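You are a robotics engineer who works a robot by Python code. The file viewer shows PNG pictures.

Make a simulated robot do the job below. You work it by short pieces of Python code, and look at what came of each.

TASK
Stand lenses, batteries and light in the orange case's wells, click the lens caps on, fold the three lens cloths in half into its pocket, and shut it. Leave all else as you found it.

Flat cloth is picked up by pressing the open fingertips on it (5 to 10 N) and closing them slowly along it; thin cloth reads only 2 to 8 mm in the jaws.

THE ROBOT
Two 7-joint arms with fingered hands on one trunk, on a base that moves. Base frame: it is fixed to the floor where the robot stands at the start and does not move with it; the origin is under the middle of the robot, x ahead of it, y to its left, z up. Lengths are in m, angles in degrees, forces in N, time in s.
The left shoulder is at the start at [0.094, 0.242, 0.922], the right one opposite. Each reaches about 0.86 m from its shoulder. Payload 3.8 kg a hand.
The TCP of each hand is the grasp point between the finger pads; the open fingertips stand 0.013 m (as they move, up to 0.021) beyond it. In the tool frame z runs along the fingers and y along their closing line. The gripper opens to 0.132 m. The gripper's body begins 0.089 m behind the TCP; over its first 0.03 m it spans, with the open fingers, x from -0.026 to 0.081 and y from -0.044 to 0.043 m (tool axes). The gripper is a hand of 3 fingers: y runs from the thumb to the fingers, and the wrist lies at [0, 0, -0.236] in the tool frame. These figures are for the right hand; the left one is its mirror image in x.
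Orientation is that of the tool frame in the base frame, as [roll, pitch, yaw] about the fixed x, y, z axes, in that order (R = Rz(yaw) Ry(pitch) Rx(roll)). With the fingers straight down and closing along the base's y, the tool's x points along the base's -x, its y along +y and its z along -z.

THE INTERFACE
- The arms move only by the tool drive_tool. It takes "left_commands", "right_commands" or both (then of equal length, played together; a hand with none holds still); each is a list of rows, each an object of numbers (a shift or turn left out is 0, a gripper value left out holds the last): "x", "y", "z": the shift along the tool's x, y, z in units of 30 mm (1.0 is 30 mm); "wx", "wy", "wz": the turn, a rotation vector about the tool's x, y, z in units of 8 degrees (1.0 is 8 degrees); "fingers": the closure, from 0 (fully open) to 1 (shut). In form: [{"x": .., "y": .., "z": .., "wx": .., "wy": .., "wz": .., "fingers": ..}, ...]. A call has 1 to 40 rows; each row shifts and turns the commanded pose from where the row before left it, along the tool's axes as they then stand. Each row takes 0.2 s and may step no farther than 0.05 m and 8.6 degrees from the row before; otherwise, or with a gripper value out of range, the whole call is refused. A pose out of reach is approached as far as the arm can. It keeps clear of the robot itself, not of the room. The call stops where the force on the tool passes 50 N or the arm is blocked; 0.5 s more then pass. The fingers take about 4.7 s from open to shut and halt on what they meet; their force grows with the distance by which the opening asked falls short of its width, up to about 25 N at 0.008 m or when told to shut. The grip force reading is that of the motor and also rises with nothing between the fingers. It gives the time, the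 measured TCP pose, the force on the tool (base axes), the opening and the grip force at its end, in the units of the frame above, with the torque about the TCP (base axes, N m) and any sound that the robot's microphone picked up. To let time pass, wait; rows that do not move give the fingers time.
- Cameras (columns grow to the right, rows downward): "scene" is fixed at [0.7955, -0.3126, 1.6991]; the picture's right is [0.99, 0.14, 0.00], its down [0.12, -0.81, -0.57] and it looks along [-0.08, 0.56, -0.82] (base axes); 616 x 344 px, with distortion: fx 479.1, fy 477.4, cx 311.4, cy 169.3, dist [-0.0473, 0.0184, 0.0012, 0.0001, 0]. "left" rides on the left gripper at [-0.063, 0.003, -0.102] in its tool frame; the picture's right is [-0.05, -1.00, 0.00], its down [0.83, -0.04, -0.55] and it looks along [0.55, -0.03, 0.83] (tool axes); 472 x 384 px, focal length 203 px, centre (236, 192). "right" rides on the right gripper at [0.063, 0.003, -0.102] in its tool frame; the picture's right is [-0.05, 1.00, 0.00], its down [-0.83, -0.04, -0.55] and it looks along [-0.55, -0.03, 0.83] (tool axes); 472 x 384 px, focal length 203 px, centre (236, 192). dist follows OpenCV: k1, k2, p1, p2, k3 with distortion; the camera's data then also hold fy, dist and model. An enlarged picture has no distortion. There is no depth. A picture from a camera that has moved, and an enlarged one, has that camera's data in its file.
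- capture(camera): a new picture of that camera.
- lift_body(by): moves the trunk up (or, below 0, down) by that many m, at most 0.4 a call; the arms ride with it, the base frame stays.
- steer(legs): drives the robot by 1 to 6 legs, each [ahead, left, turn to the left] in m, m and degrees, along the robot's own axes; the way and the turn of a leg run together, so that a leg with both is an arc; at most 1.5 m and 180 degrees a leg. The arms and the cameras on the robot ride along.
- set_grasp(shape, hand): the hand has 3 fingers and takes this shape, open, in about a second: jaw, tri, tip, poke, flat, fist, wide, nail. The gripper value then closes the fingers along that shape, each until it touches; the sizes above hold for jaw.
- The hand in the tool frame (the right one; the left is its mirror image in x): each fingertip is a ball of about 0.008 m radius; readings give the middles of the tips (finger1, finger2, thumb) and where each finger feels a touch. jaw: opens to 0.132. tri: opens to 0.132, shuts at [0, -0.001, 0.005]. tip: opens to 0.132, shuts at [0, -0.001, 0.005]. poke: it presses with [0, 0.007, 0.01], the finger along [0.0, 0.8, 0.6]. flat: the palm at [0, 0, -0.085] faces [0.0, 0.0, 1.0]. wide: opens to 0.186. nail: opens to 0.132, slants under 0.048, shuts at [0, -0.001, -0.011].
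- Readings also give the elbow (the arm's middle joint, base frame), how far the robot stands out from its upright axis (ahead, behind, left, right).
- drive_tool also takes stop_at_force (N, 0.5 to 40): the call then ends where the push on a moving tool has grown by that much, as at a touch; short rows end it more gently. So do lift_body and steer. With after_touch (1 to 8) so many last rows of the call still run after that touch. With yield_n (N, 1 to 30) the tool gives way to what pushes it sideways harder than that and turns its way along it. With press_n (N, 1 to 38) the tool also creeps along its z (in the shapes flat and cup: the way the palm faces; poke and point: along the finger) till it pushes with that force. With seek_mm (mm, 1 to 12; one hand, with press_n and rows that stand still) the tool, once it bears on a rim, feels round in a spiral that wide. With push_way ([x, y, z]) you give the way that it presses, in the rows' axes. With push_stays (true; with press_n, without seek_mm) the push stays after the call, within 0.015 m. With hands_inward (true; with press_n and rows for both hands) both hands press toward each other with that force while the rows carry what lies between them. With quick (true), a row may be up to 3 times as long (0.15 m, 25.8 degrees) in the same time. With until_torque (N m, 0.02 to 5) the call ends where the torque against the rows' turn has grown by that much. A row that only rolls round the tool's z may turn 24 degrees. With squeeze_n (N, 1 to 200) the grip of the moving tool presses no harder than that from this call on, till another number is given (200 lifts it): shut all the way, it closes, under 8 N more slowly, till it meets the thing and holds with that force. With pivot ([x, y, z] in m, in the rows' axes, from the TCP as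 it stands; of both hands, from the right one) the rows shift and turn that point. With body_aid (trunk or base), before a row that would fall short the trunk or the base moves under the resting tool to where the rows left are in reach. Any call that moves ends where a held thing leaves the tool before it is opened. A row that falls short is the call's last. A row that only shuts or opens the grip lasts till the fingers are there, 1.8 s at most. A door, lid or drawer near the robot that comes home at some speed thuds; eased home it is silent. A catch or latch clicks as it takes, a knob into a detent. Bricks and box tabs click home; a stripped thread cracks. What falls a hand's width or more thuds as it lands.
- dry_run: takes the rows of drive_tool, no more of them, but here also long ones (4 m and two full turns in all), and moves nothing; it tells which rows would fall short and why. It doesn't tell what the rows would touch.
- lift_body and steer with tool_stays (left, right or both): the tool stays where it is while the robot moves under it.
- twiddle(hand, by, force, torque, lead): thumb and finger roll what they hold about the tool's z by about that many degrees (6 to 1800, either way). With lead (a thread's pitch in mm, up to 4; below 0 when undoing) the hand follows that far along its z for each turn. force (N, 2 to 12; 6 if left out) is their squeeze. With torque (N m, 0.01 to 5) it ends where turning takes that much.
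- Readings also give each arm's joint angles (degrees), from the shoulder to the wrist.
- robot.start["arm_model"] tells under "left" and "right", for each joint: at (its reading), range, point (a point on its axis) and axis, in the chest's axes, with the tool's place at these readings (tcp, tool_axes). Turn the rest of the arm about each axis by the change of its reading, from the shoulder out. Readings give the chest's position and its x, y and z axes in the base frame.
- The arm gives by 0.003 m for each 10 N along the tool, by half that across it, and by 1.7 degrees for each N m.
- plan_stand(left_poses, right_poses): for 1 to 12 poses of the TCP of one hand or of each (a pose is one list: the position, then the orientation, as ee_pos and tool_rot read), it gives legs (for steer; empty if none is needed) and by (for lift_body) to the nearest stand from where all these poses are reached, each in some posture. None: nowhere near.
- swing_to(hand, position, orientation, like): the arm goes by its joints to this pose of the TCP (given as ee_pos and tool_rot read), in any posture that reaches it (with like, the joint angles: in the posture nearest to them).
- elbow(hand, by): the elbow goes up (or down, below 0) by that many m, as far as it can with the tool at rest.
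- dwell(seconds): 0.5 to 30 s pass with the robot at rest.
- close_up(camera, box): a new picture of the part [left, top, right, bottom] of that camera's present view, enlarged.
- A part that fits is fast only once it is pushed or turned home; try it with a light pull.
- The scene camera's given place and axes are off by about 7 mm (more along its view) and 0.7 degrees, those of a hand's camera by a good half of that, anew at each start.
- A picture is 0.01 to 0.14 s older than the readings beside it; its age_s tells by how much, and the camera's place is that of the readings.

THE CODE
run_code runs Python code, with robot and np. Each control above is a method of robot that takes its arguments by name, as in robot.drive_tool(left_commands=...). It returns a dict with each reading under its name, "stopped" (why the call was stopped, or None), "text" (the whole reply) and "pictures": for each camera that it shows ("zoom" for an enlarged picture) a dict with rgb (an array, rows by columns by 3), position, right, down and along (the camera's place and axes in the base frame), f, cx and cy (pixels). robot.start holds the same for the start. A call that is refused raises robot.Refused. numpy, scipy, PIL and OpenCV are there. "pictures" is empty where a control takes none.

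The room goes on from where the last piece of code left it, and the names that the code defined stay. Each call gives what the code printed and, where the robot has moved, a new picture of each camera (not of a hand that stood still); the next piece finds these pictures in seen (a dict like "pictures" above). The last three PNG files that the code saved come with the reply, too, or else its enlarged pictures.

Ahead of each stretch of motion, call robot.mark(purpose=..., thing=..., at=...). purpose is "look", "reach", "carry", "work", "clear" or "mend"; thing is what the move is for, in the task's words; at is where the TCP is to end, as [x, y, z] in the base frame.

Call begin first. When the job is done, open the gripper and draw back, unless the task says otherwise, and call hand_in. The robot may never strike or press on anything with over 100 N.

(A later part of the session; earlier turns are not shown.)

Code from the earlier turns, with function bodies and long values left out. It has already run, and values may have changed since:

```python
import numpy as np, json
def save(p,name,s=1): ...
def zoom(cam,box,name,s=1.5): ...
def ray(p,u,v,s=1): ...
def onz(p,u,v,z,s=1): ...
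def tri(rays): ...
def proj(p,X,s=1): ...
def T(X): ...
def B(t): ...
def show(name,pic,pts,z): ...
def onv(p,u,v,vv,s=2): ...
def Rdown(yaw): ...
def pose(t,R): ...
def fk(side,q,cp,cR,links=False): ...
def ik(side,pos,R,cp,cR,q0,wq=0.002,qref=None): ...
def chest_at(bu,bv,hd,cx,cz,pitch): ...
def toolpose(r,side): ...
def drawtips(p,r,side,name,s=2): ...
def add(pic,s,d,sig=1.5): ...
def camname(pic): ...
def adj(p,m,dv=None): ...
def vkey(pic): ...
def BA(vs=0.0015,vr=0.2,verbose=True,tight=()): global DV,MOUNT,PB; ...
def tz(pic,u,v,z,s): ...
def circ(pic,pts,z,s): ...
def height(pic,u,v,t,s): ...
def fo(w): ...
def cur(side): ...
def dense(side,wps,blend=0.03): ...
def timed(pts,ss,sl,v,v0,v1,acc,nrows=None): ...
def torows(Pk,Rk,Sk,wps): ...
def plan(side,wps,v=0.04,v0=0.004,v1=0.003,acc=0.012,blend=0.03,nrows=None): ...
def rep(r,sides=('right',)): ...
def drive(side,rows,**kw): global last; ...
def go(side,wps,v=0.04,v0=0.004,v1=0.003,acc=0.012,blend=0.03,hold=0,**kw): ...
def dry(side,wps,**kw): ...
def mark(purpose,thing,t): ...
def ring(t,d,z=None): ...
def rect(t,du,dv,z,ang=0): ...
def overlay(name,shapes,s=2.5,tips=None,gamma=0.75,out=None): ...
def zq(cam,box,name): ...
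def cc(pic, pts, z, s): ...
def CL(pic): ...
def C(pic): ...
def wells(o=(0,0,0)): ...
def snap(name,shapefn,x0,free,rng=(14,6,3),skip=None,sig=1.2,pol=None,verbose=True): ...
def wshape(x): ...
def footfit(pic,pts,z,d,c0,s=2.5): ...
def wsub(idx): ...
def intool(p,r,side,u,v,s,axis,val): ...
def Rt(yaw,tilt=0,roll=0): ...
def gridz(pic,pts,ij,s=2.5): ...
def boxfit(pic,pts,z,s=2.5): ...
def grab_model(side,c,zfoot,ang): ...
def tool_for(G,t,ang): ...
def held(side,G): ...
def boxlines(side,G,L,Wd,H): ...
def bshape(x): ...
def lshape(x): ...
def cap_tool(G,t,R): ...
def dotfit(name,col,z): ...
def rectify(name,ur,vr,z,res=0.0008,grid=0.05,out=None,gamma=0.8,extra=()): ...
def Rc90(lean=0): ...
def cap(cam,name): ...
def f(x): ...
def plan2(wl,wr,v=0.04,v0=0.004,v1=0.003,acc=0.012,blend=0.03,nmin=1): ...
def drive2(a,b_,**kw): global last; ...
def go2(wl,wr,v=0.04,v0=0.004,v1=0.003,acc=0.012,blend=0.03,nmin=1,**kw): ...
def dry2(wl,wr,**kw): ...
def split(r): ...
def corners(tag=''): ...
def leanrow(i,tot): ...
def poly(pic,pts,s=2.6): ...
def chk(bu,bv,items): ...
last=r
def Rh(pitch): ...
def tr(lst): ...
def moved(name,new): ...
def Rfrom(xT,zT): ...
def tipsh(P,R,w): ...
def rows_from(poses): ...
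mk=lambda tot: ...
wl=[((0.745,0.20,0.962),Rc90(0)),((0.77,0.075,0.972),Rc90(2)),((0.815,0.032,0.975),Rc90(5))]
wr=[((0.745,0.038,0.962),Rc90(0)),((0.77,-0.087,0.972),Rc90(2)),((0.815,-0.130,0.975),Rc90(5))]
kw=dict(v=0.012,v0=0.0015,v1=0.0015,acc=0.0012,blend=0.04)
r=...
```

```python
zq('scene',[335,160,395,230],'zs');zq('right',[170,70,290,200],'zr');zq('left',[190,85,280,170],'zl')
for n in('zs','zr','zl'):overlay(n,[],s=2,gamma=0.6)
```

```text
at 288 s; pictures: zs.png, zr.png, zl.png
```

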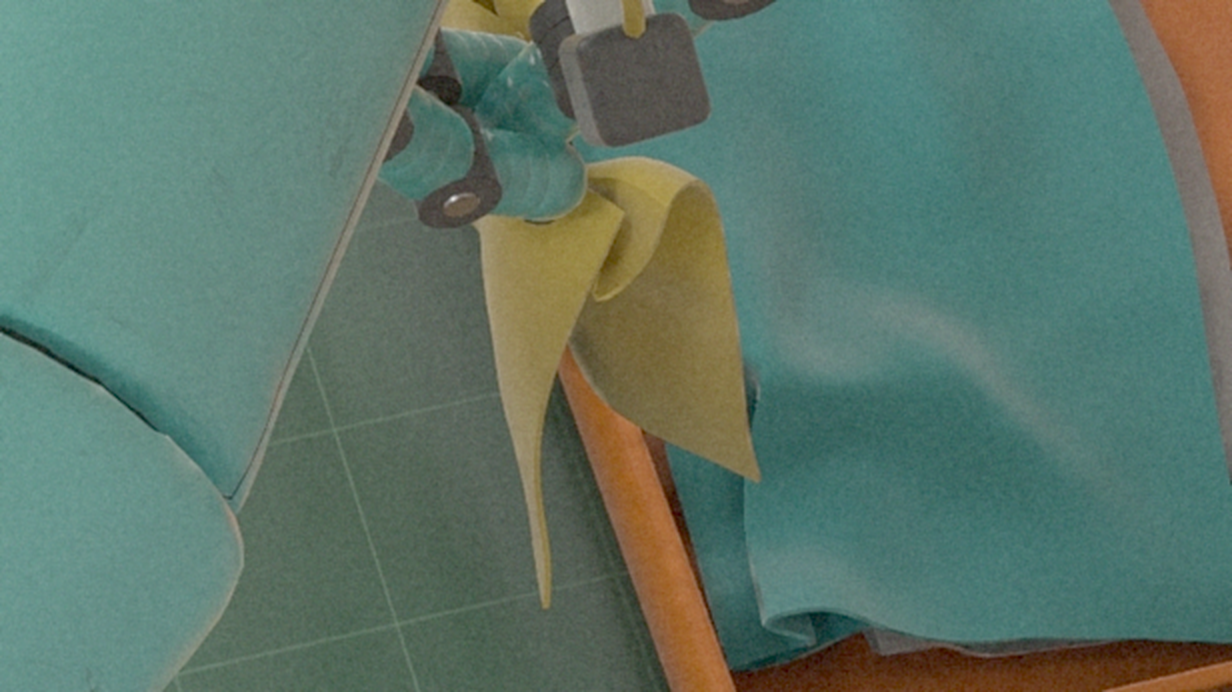

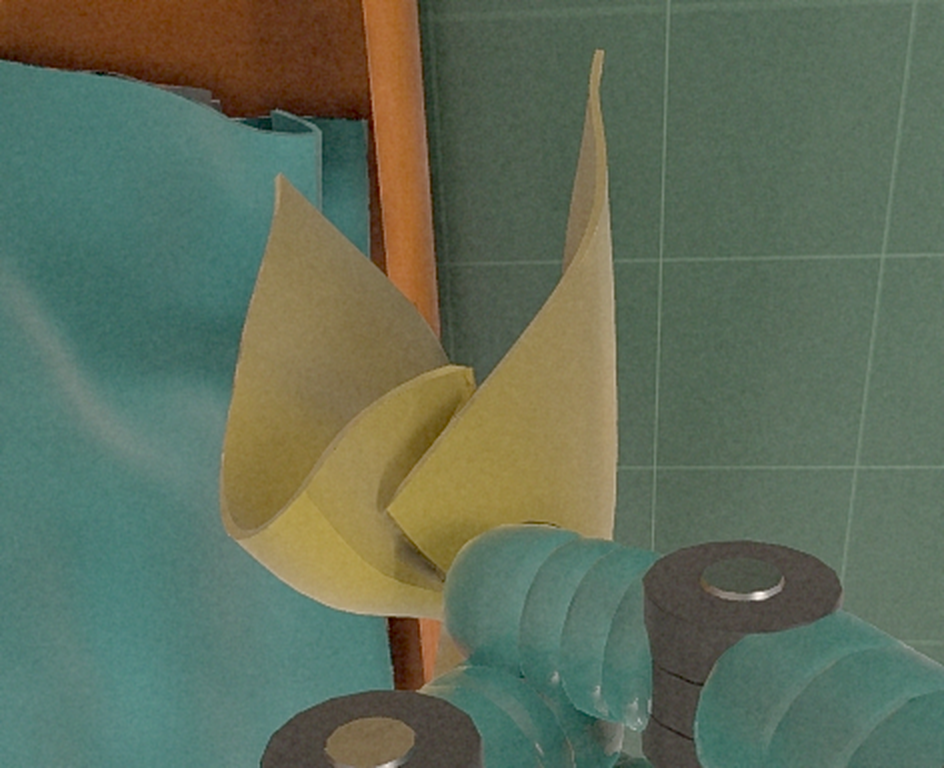

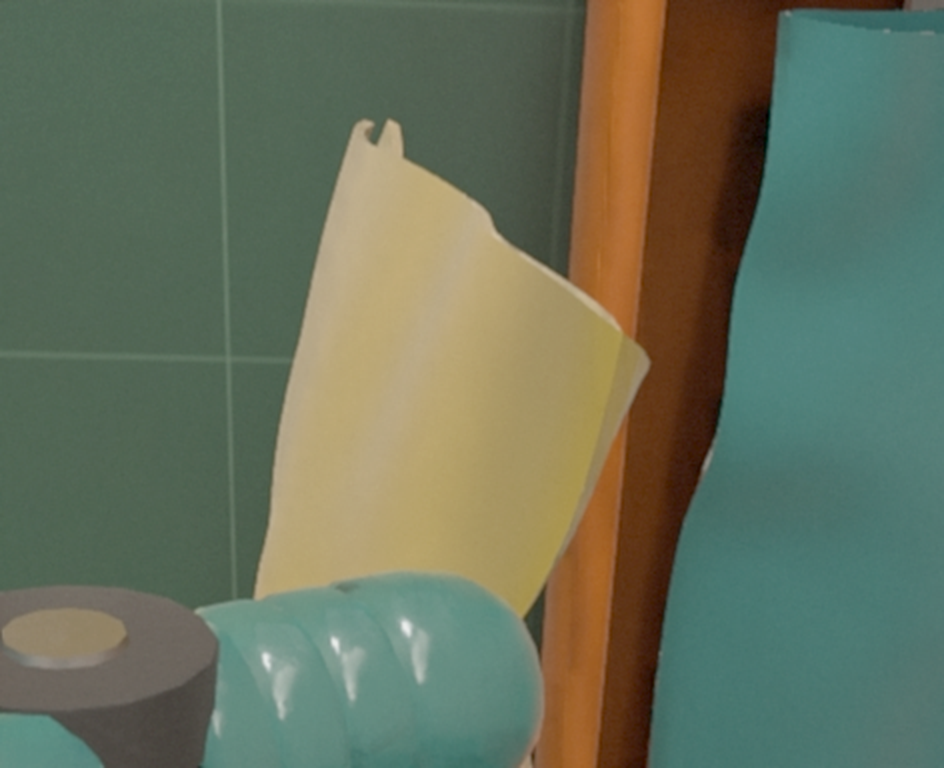

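```python
for nm,a1,a2 in (('near corner',(599,50),(546,608)),('far corner',(280,174),(757,481)),('near ridge',(385,512),(625,211)),('far ridge',(240,538),(693,180)),('groove',(468,368),(600,299))):
    print(nm,tr([('zr',*a1,2),('zs',*a2,2)]))
for z in (0.84,0.86): print(tz('zl',365,121,z,2),tz('zl',393,120,z,2))
print(tz('zl',649,362,0.955,2))
```

```text
near corner (array([ 0.8102, -0.1811,  0.8753]), array([0.0009, 0.0009]))
far corner (array([ 0.8585, -0.1662,  0.8782]), array([0.0008, 0.0008]))
near ridge (array([ 0.8294, -0.148 ,  0.9612]), array([0.0004, 0.0004]))
far ridge (array([ 0.8431, -0.1469,  0.965 ]), array([0.0002, 0.0002]))
groove (array([ 0.8215, -0.1596,  0.9519]), array([0.0006, 0.0006]))
[0.8148 0.0542 0.84  ] [0.8181 0.0544 0.84  ]
[0.814  0.0574 0.86  ] [0.817  0.0576 0.86  ]
[0.8288 0.0586 0.955 ]
at 288 s; pictures: none, as the robot has not moved
```

```python
wl=[((0.86,0.032,0.985),Rc90(9)),((0.93,0.032,0.978),Rc90(15)),((0.988,0.032,0.955),Rc90(19))]
wr=[((0.86,-0.129,0.975),Rc90(9)),((0.925,-0.128,0.962),Rc90(14)),((0.978,-0.127,0.932),Rc90(17))]
kw=dict(v=0.011,v0=0.0015,v1=0.0015,acc=0.0012,blend=0.03)
if dry2(wl,wr,**kw):
    mark('carry','yellow lens cloth',wr[-1][0])
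    r=go2(wl,wr,**kw)
    cap('scene','s1');cap('left','l1');cap('right','r1');zq('scene',[410,145,485,220],'zs')
    overlay('zs',[],s=2,gamma=0.6);overlay('l1',[],s=2);overlay('r1',[],s=2)
```

```text
24 every row is in reach
left 
left t 290.6 T [0.9031 0.031  0.98  ] yaw 90.1 z [ 0.216  0.002 -0.976] F [-0.  -0.1 -0.4] w 0.0 g 20.0 q [123.9, 15.6, -87.0, 63.5, -82.8, 80.4, 73.6]
right t 290.6 T [ 0.9012 -0.1287  0.9668] yaw 90.1 z [ 0.211  0.002 -0.977] F [0.1 0.3 0. ] w 0.0 g 14.7 q [83.3, 76.0, -52.7, 104.5, 84.6, -88.8, -132.3]
  stopped: stopped in row 13 (right hand): the held thing left the tool; the commanded pose is now the measured one {"left joints allow a turn about the tool's z of": [240.0, -100.0], "right joints allow a turn about the tool's z of": [300.0, -40.0], 'stops so far': 1, 'stopped in row 13 (right hand)': 'the held thing left the tool; the commanded pose is now the measured one'}
at 291 s; pictures: scene, right, left, zs.png, l1.png, r1.png
```

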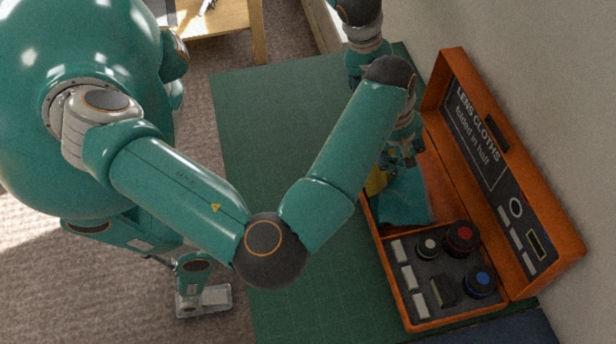

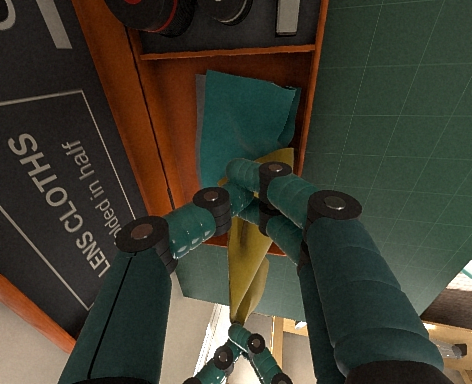

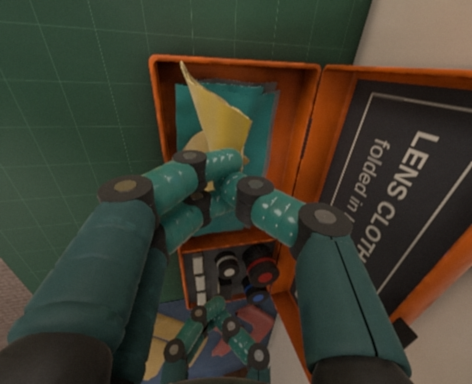

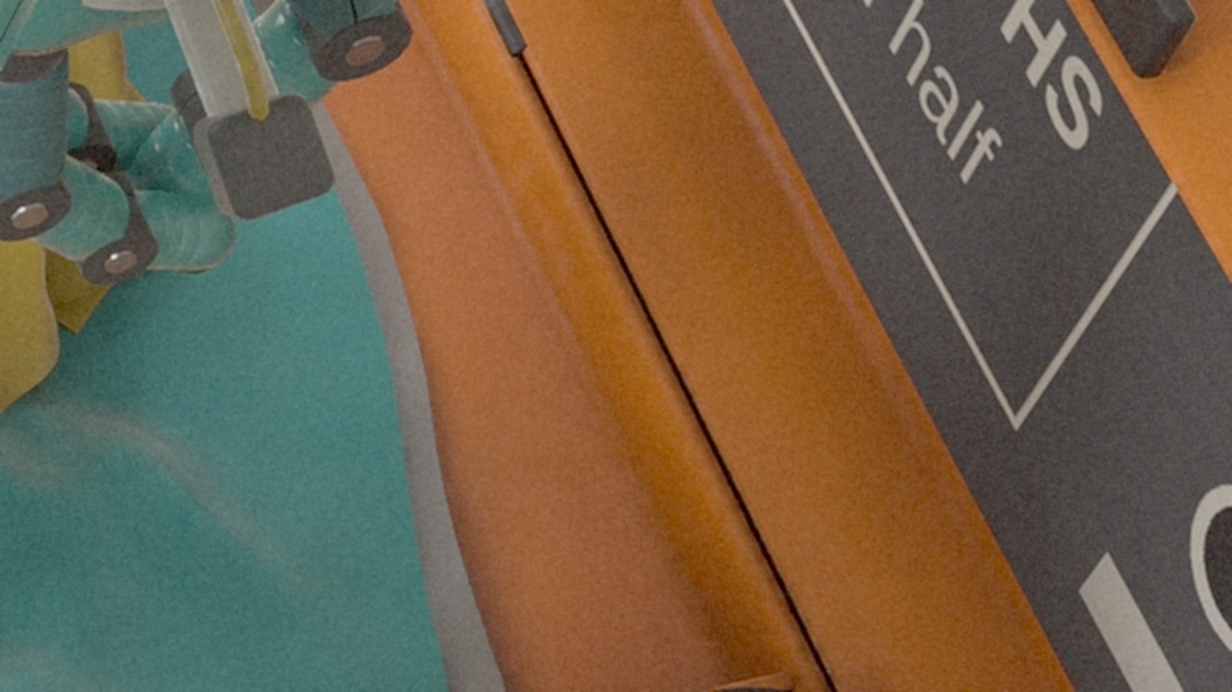

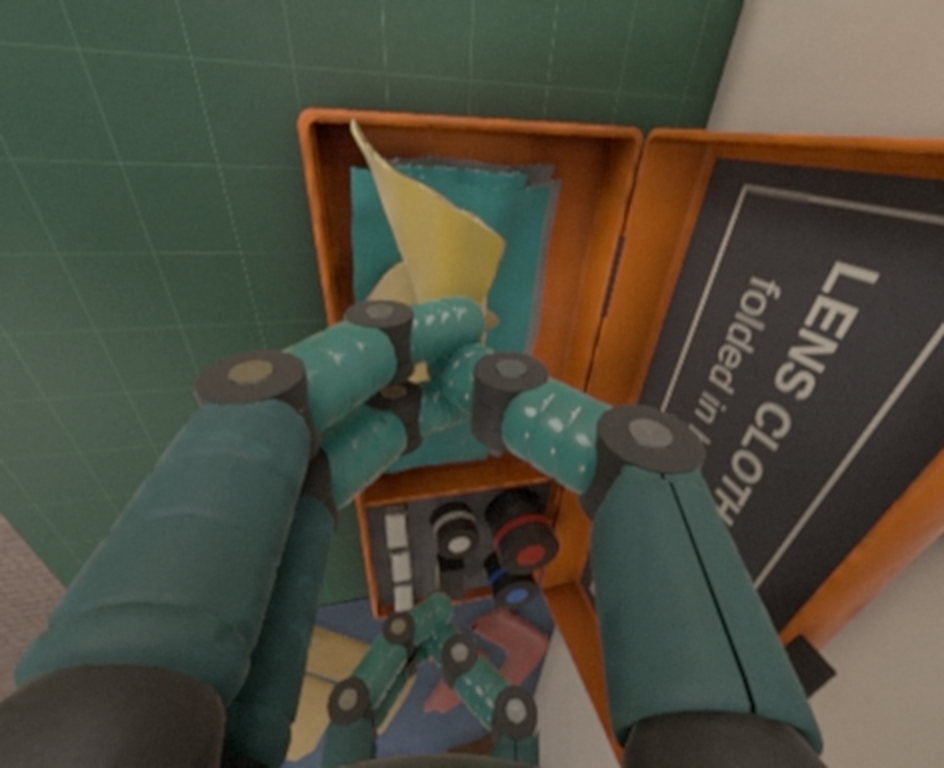

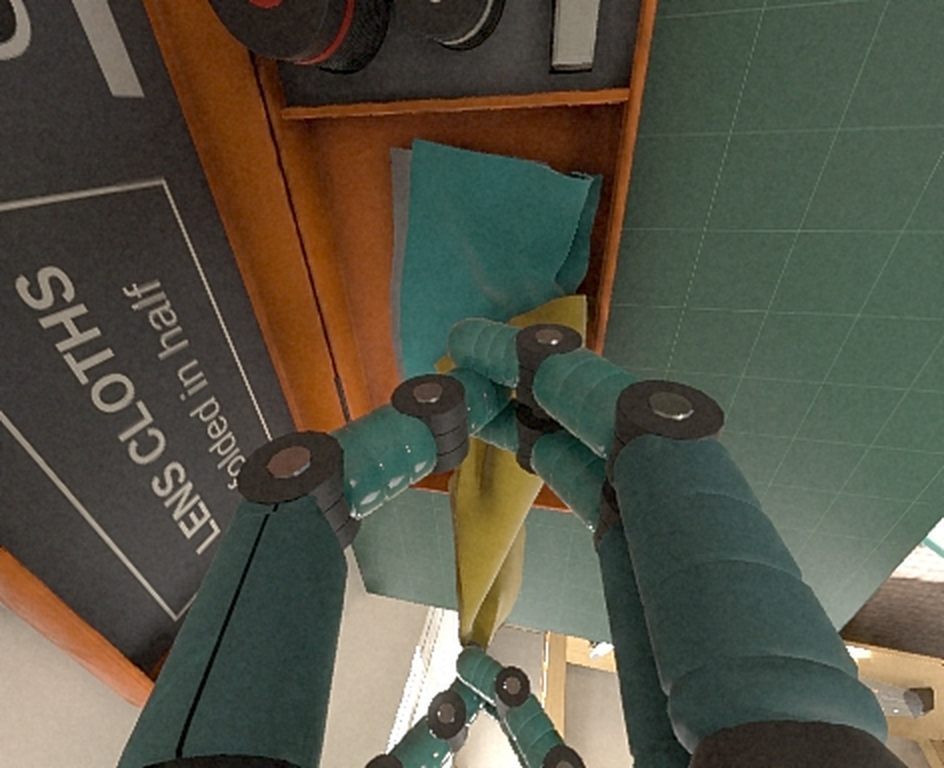

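```python
zq('scene',[350,135,420,215],'zs');zq('right',[190,130,320,345],'zr');zq('left',[150,50,280,210],'zl')
for n in('zs','zr','zl'):overlay(n,[],s=2,gamma=0.6)
print(last['left_fingertips'],last['right_fingertips'])
```

```text
[[-0.0118, 0.0019, 0.0016], [0.0118, 0.0003, 0.0022], [0.0007, 0.0018, -0.0001]] [[0.0113, 0.0013, 0.0029], [-0.0124, 0.0011, 0.0038], [-0.0005, 0.0017, 0.0]]
at 292 s; pictures: zs.png, zr.png, zl.png
```

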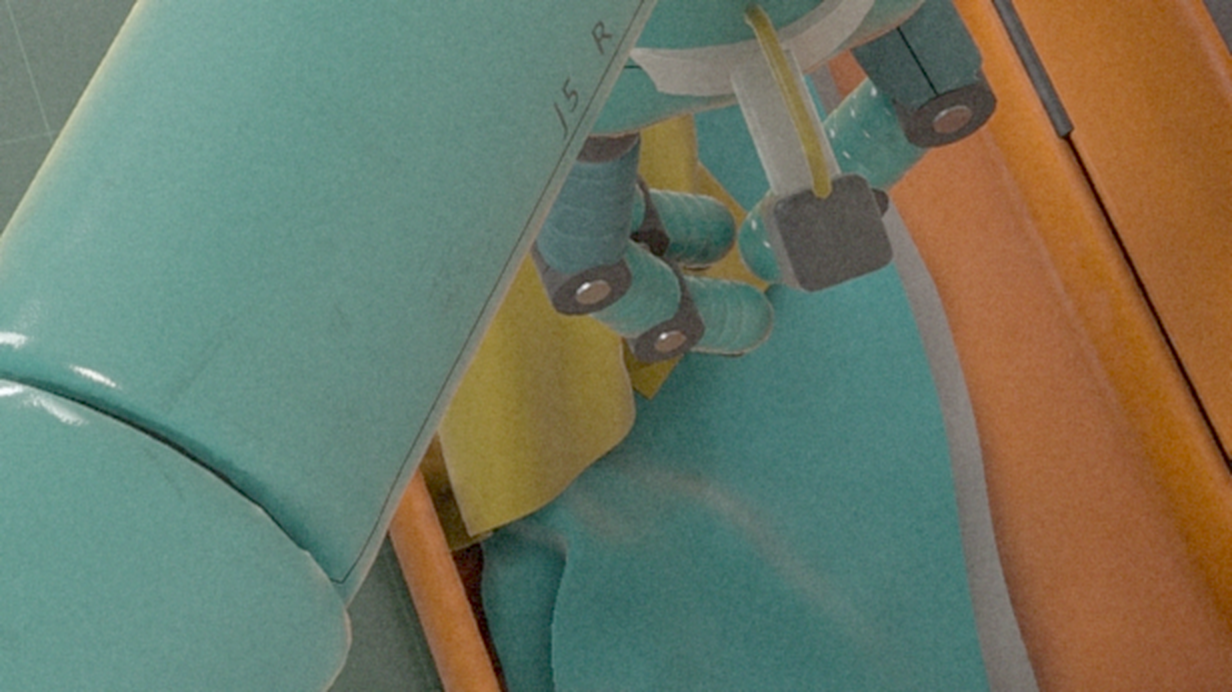

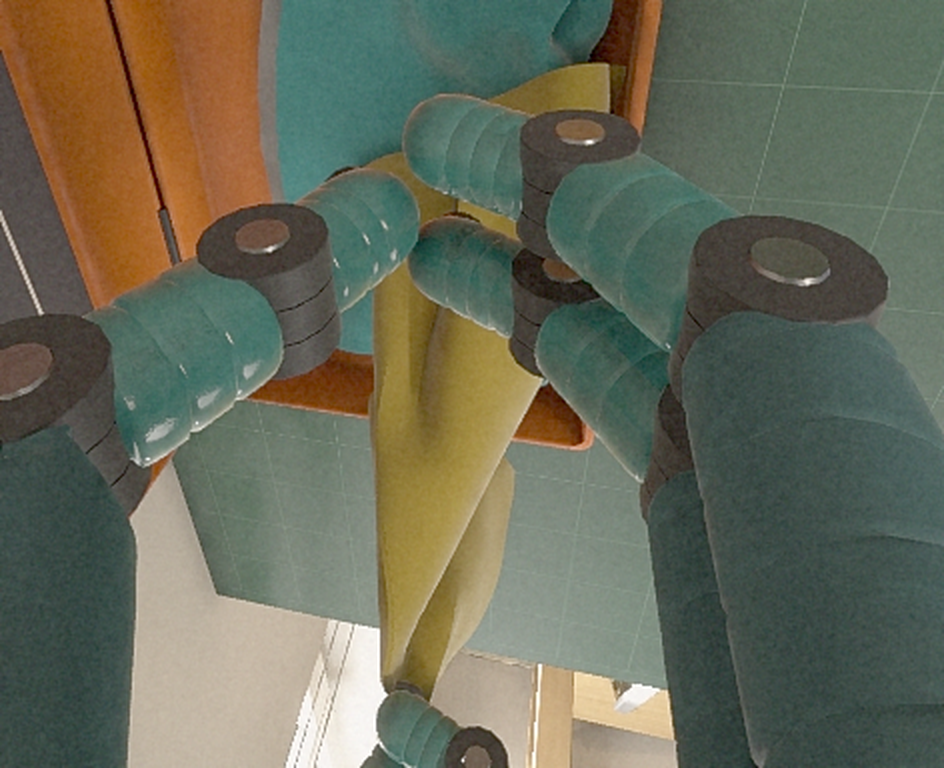

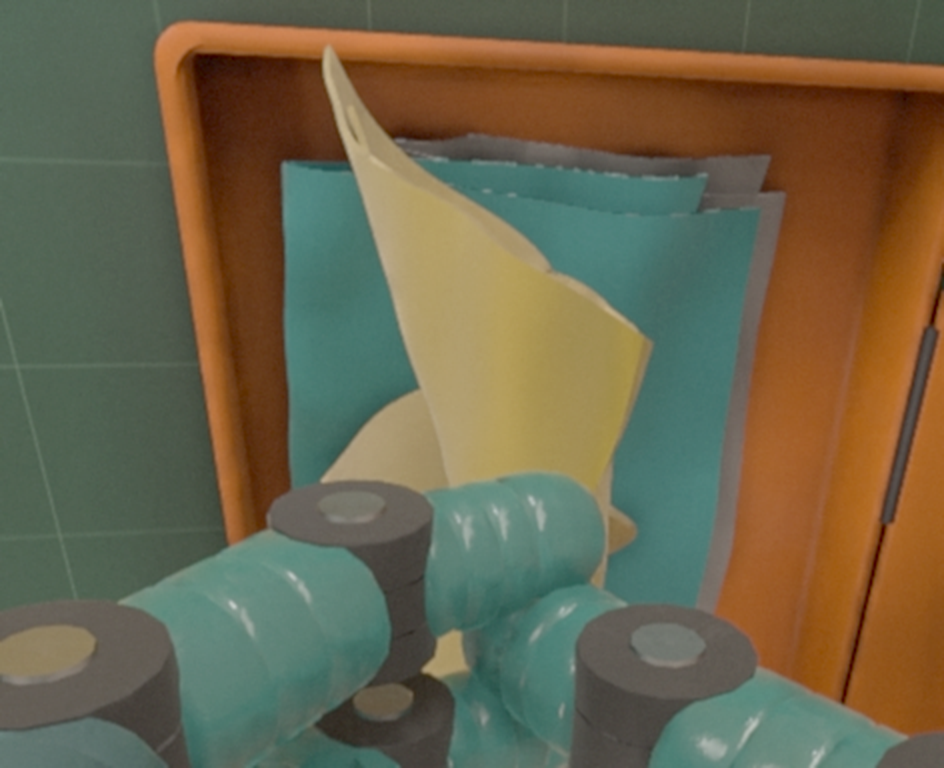

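```python
print('near ridge end',tr([('zr',608,64,2),('zs',470,535,2)]),tr([('zr',627,66,2),('zs',450,550,2)]))
wr=[((0.905,-0.125,0.925),Rh(48),fo(0.075))]
dry('right',wr)
mark('mend','yellow lens cloth',wr[-1][0])
r=go('right',wr,v=0.02,acc=0.006)
print(T(np.array(r['right_elbow'])))
zq('scene',[345,120,425,215],'zs');zq('right',[150,110,330,330],'zr');cap('right','r1')
for n in('zs','zr'):overlay(n,[],s=2,gamma=0.6)
```

```text
near ridge end (array([ 0.8641, -0.0982,  0.8137]), array([0.0014, 0.0014])) (array([ 0.8581, -0.0986,  0.812 ]), array([0.0029, 0.0029]))
10 every row is in reach
right fingertips at the last pose, as now bent (base frame): [[0.882, 0.213, 0.913], [0.876, 0.228, 0.931], [0.893, 0.223, 0.924]]
right t 294.6 T [ 0.9046 -0.1252  0.9247] yaw 89.7 z [ 0.004  0.743 -0.669] F [-0.1  0.4 -0.5] w 0.0749 g 0.0 q [61.3, 71.4, -37.5, 74.6, 125.7, -80.5, -169.9]
  stopped: None {"right joints allow a turn about the tool's z of": [360.0, 0.0], 'stops so far': 1}
[ 0.6074 -0.342   1.083 ]
at 295 s; pictures: scene, right, zs.png, zr.png
```

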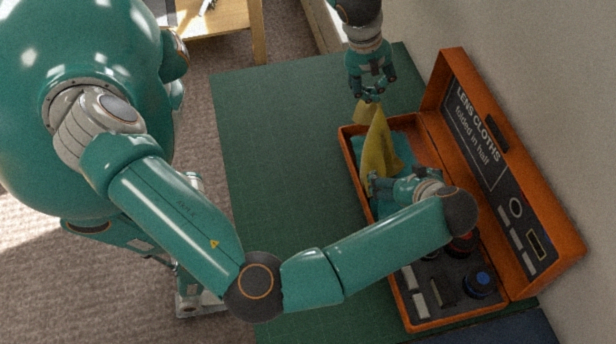

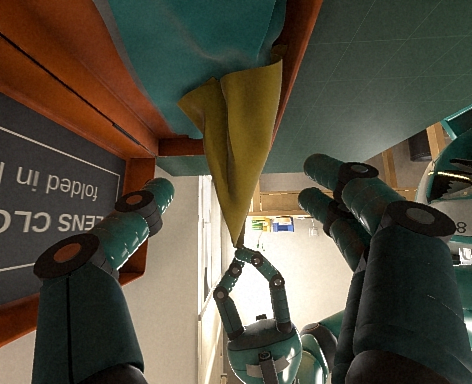

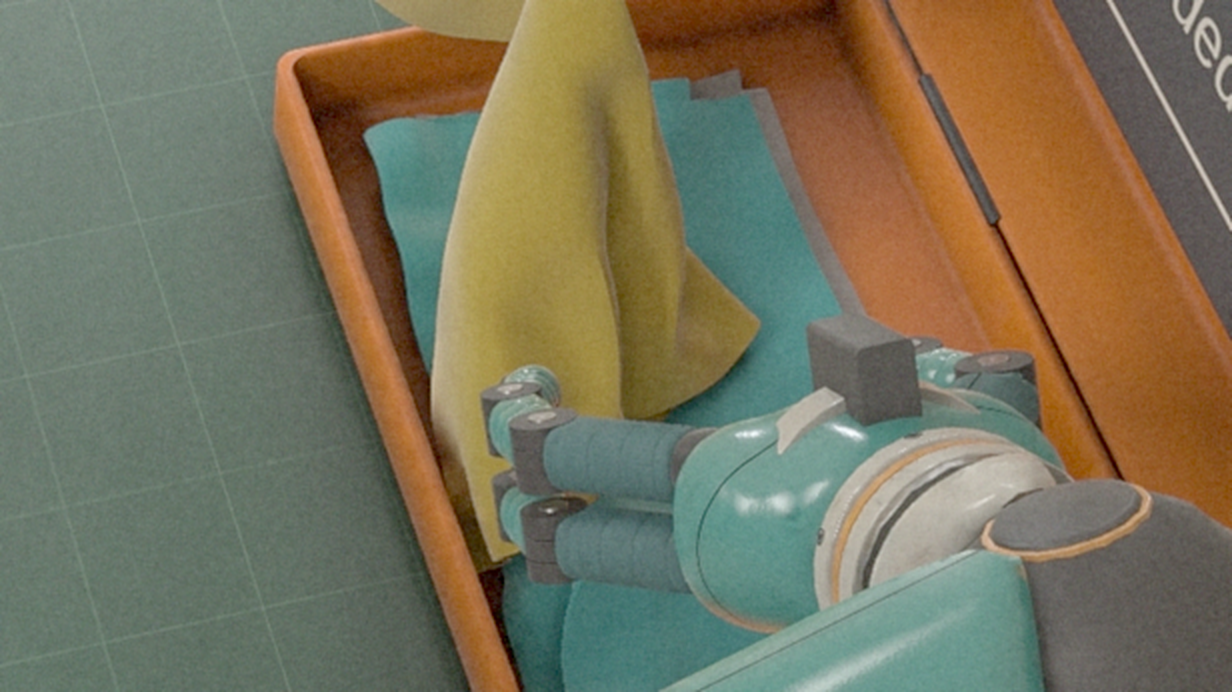

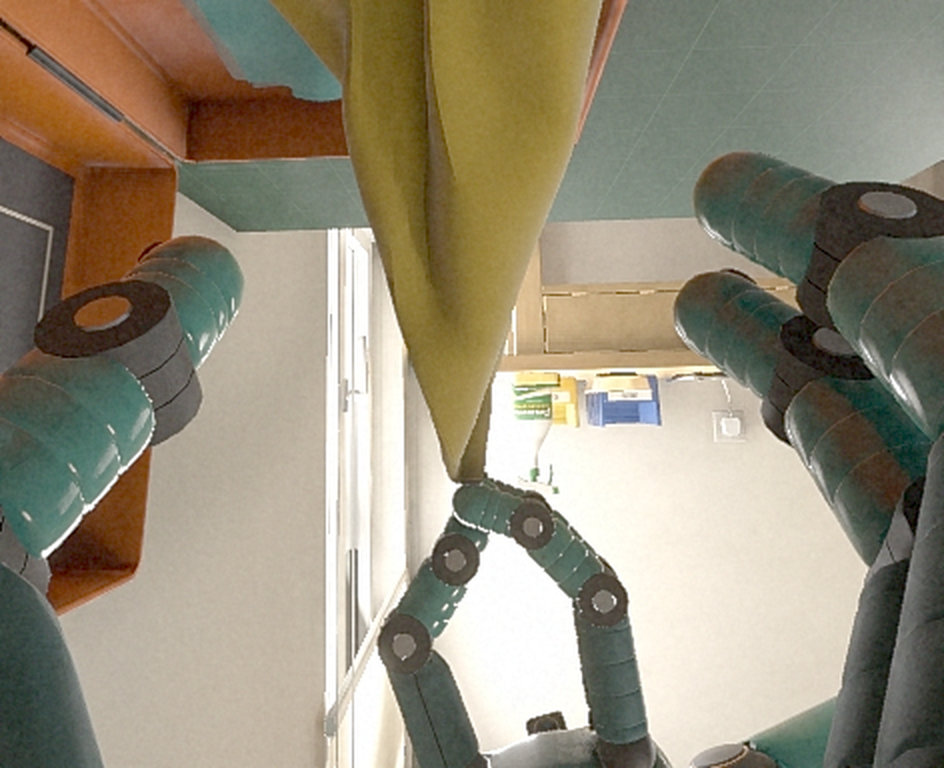

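```python
wl=[((0.90,0.012,1.03),Rc90(9)),((0.885,0.012,1.092),Rc90(5)),((0.82,0.04,1.108),Rc90(2)),((0.76,0.061,1.108),Rc90(0))]
wr=[((0.86,-0.135,0.94),Rh(52),fo(0.065)),((0.80,-0.135,0.945),Rh(62),fo(0.065)),((0.76,-0.12,0.945),Rh(73),fo(0.065)),((0.745,-0.105,0.945),Rh(80),fo(0.065))]
kw=dict(v=0.011,v0=0.0015,v1=0.0015,acc=0.0012,blend=0.03)
if dry2(wl,wr,**kw):
    mark('mend','yellow lens cloth',wl[-1][0])
    r=go2(wl,wr,**kw)
    cap('scene','s1');cap('left','l1');cap('right','r1')
    overlay('s1',[],s=2.2);overlay('l1',[],s=2);overlay('r1',[],s=2)
```

```text
30 every row is in reach
left 
left t 301.1 T [0.7598 0.061  1.108 ] yaw 90.0 z [-0.002  0.003 -1.   ] F [-0.1 -0.4 -0.3] w 0.0 g 20.1 q [133.0, 27.2, -74.5, 83.1, -64.1, 95.2, 86.8]
right t 301.1 T [ 0.7453 -0.1054  0.9456] yaw 90.0 z [ 0.     0.984 -0.177] F [-0.3  0.1 -0.2] w 0.0643 g 0.1 q [16.5, 48.0, 16.3, 99.7, 128.0, -91.8, -163.5]
  stopped: None {"left joints allow a turn about the tool's z of": [260.0, -120.0], "right joints allow a turn about the tool's z of": [360.0, -20.0], 'stops so far': 1}
at 301 s; pictures: scene, right, left, s1.png, l1.png, r1.png
```

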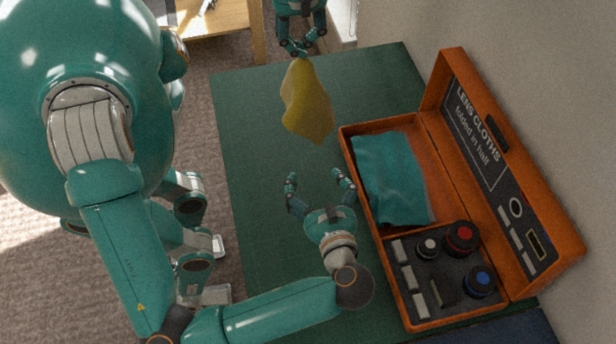

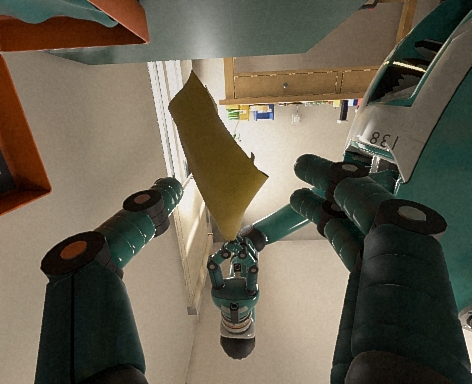

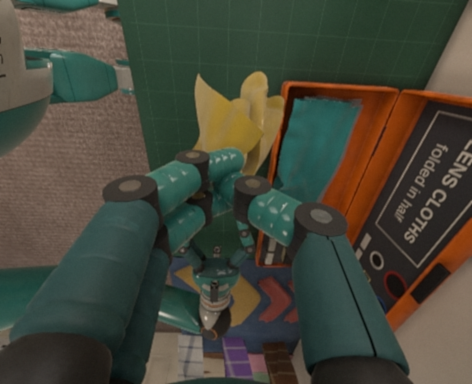

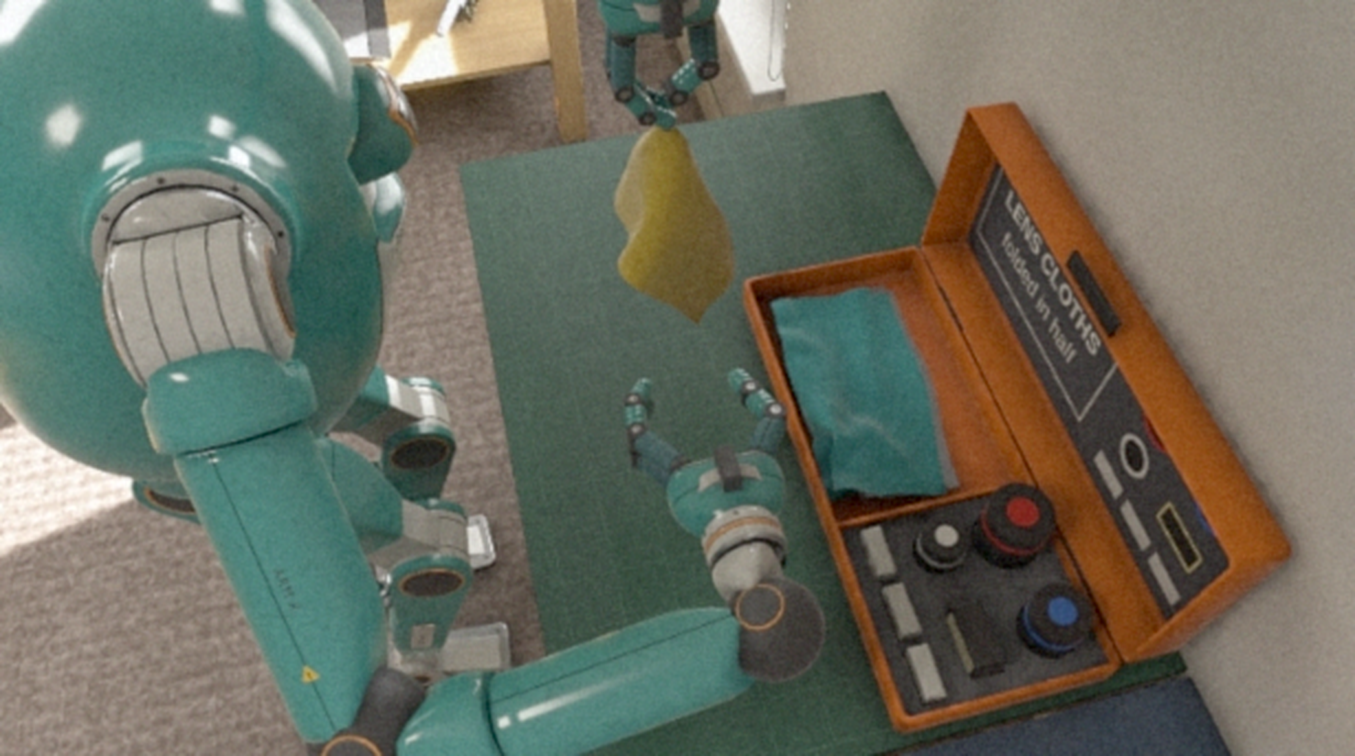

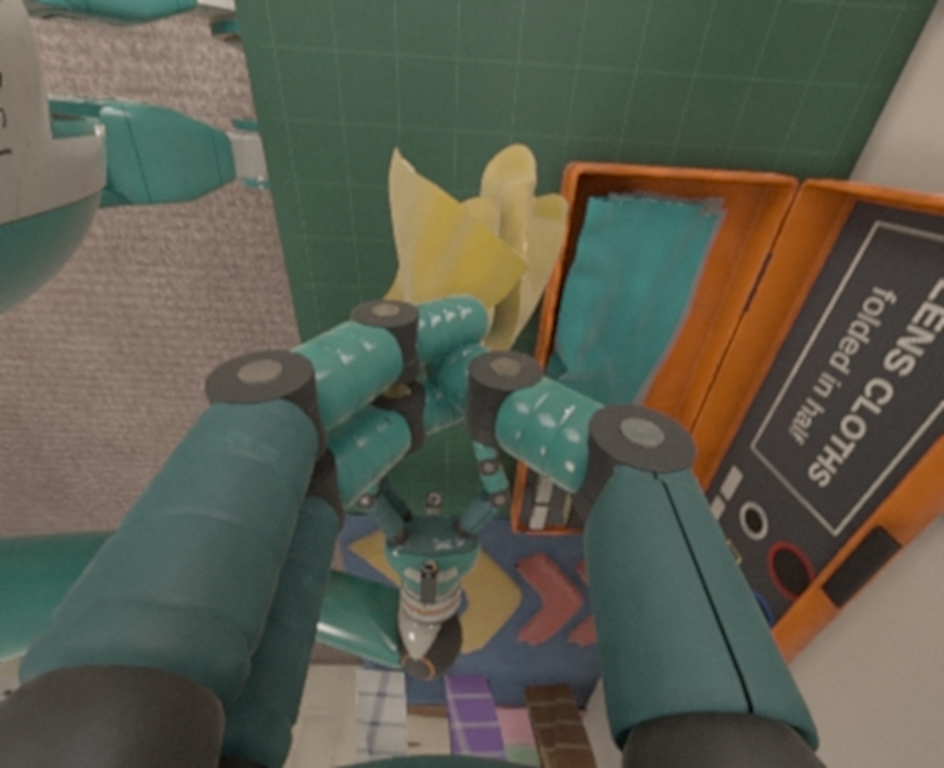

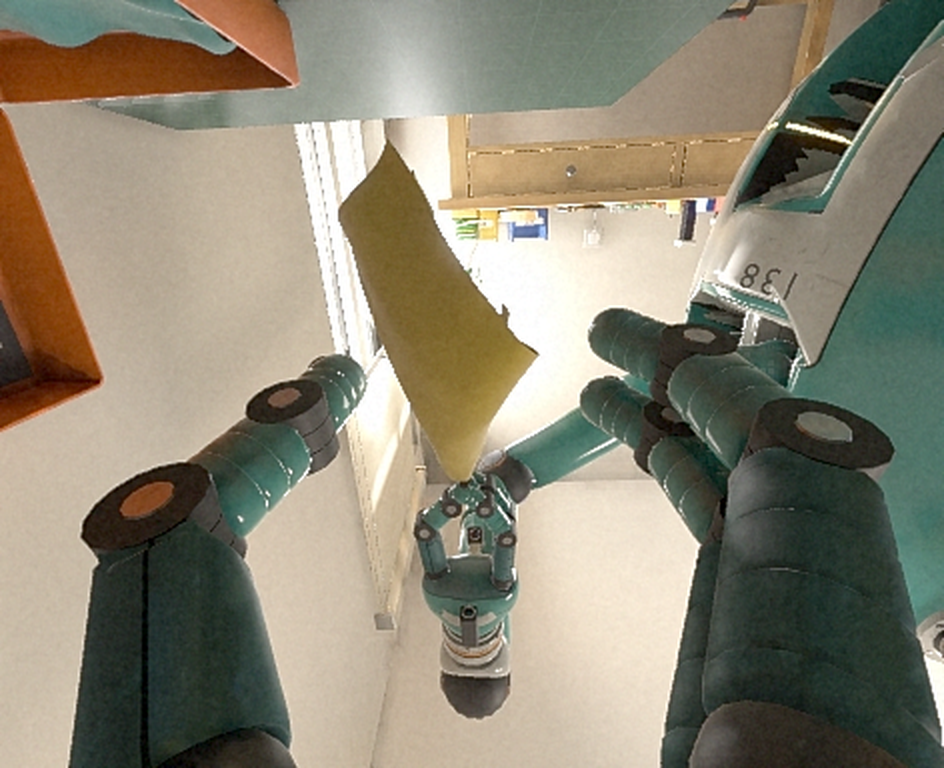

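```python
zq('scene',[260,45,360,155],'zs');zq('right',[150,60,290,250],'zr');zq('left',[175,60,305,200],'zl')
for n in('zs','zr','zl'):overlay(n,[],s=2,gamma=0.55)
```

```text
at 302 s; pictures: zs.png, zr.png, zl.png
```

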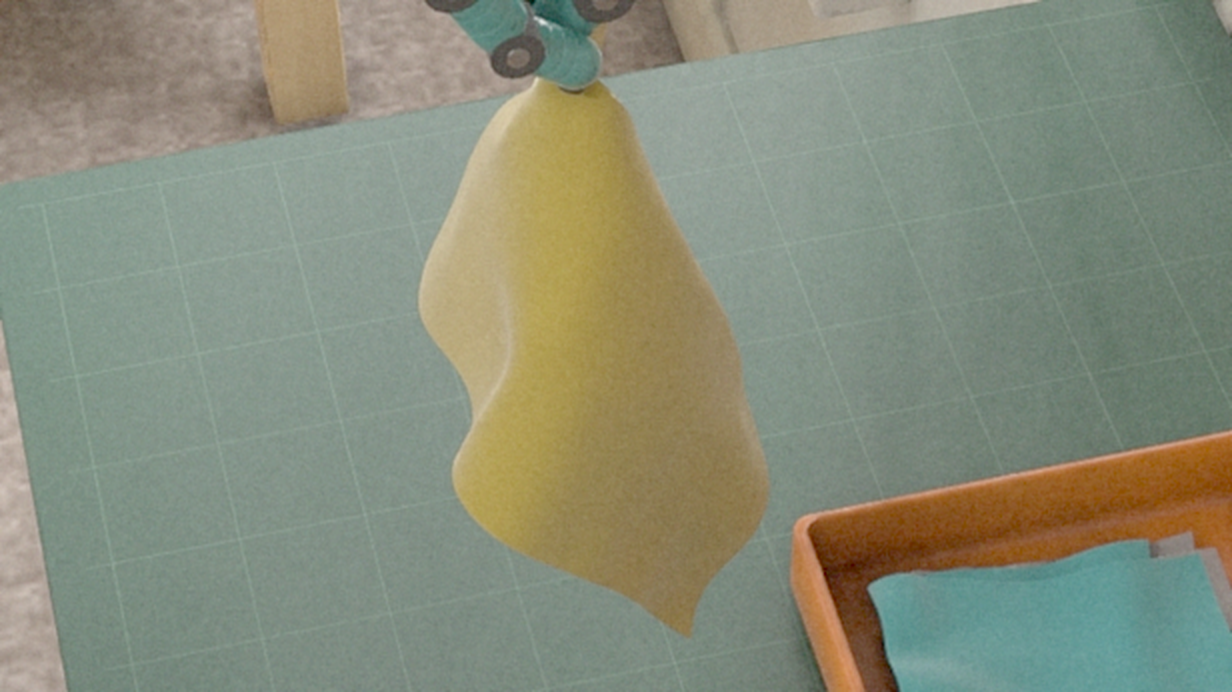

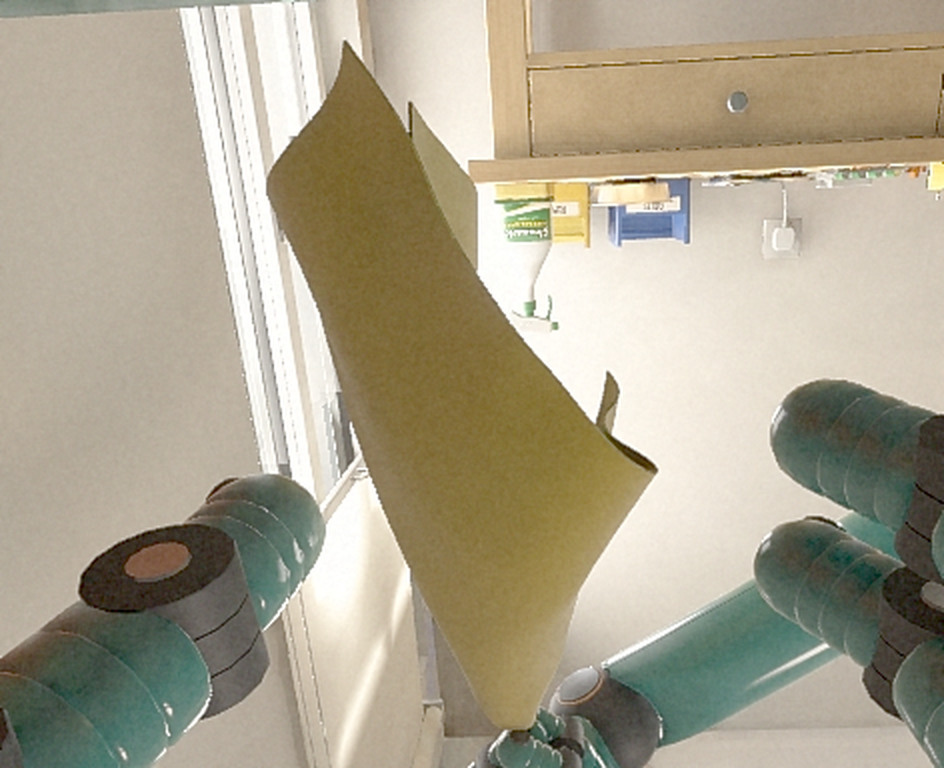

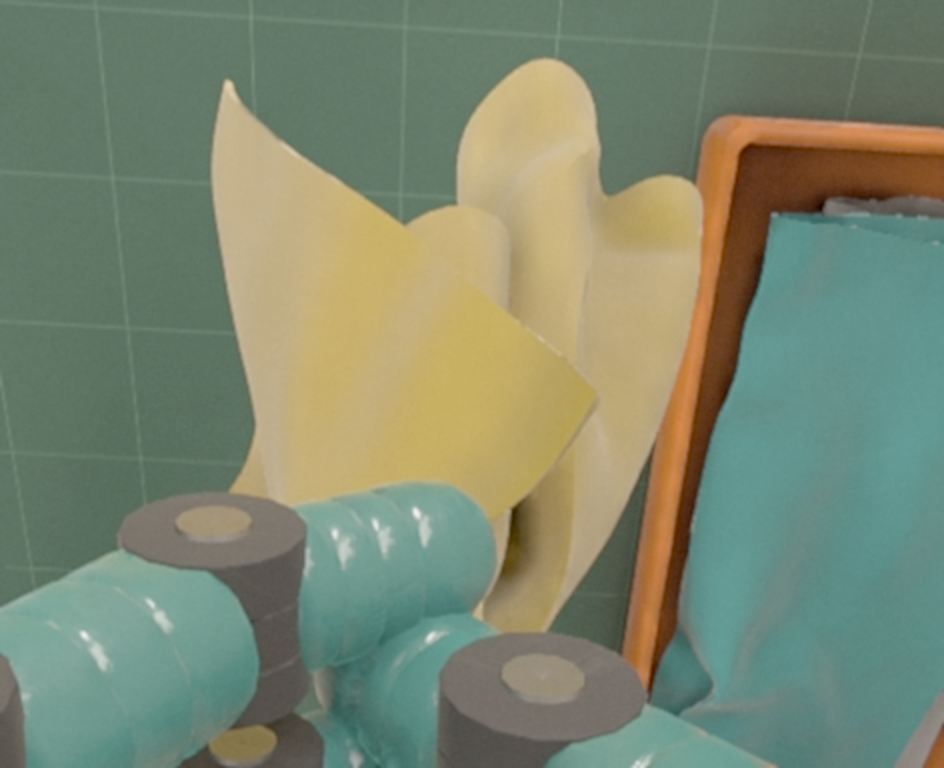

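```python
print('near corner',tr([('zs',690,638,2),('zr',346,40,2)]))
print('near ridge a',tr([('zs',768,490,2),('zr',268,190,2)]))
print('near ridge b',tr([('zs',768,490,2),('zl',702,200,2)]))
print('left corner',tr([('zr',610,372,2),('zl',228,80,2)]))
print('bulge',tr([('zr',657,470,2),('zs',455,470,2)]))
for z in(0.88,0.90,0.92): print(z,'ridge1',tz('zl',685,180,z,2),'groove',tz('zl',605,197,z,2),'ridge2',tz('zl',545,58,z,2),'x',tz('zl',470,205,z,2))
for z in(0.86,0.87,0.88): print(z,'far corner',tz('zr',410,102,z,2))
```

```text
near corner (array([0.7915, 0.0187, 0.866 ]), array([0.001, 0.001]))
near ridge a (array([0.8268, 0.0501, 0.899 ]), array([0.0013, 0.0013]))
near ridge b (array([0.8349, 0.0749, 0.867 ]), array([0.0015, 0.0015]))
left corner (array([0.72  , 0.105 , 0.9703]), array([0., 0.]))
bulge (array([0.7136, 0.0167, 0.9805]), array([0.0008, 0.0008]))
0.88 ridge1 [0.8252 0.0814 0.88  ] groove [0.8043 0.0763 0.88  ] ridge2 [0.7852 0.1076 0.88  ] x [0.7681 0.0728 0.88  ]
0.9 ridge1 [0.8212 0.0837 0.9   ] groove [0.8016 0.079  0.9   ] ridge2 [0.7837 0.1084 0.9   ] x [0.7676 0.0756 0.9   ]
0.92 ridge1 [0.8172 0.0861 0.92  ] groove [0.7989 0.0816 0.92  ] ridge2 [0.7822 0.1091 0.92  ] x [0.7671 0.0785 0.92  ]
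0.86 far corner [0.8123 0.2763 0.86  ]
0.87 far corner [0.7943 0.1482 0.87  ]
0.88 far corner [0.7764 0.0201 0.88  ]
at 302 s; pictures: none, as the robot has not moved
```

```python
pl,Rl=cur('left')
N=32;ss=np.linspace(0,1,N+1);ss=ss-np.sin(2*np.pi*ss)/(2*np.pi)*0.7
PL=[(pl,Rdown(90-140*s)) for s in ss];PL[0]=(pl,Rl)
a=rows_from(PL);print(max(abs(x['wz']) for x in a))
r=robot.dry_run(left_commands=a);print(r['text'][:60])
if 'every row' in r['text']:
    mark('mend','yellow lens cloth',pl)
    r=drive('left',a)
    zq('scene',[250,45,350,155],'zs');zq('right',[160,55,300,250],'zr');zq('left',[165,60,305,200],'zl')
    for n in('zs','zr','zl'):overlay(n,[],s=2,gamma=0.55)
```

```text
0.9272324664536422
every row is in reach
left fingertips at the last pose, as n
left t 308.8 T [0.76   0.0615 1.1081] yaw -50.0 z [ 0.006 -0.004 -1.   ] F [-0.  -0.1  0. ] w 0.0024 g 9.5 q [126.8, 25.3, -65.4, 83.8, -71.3, 101.3, -50.2]
  stopped: None {"left joints allow a turn about the tool's z of": [120.0, -260.0], 'stops so far': 1}
at 309 s; pictures: scene, left, zs.png, zr.png, zl.png
```

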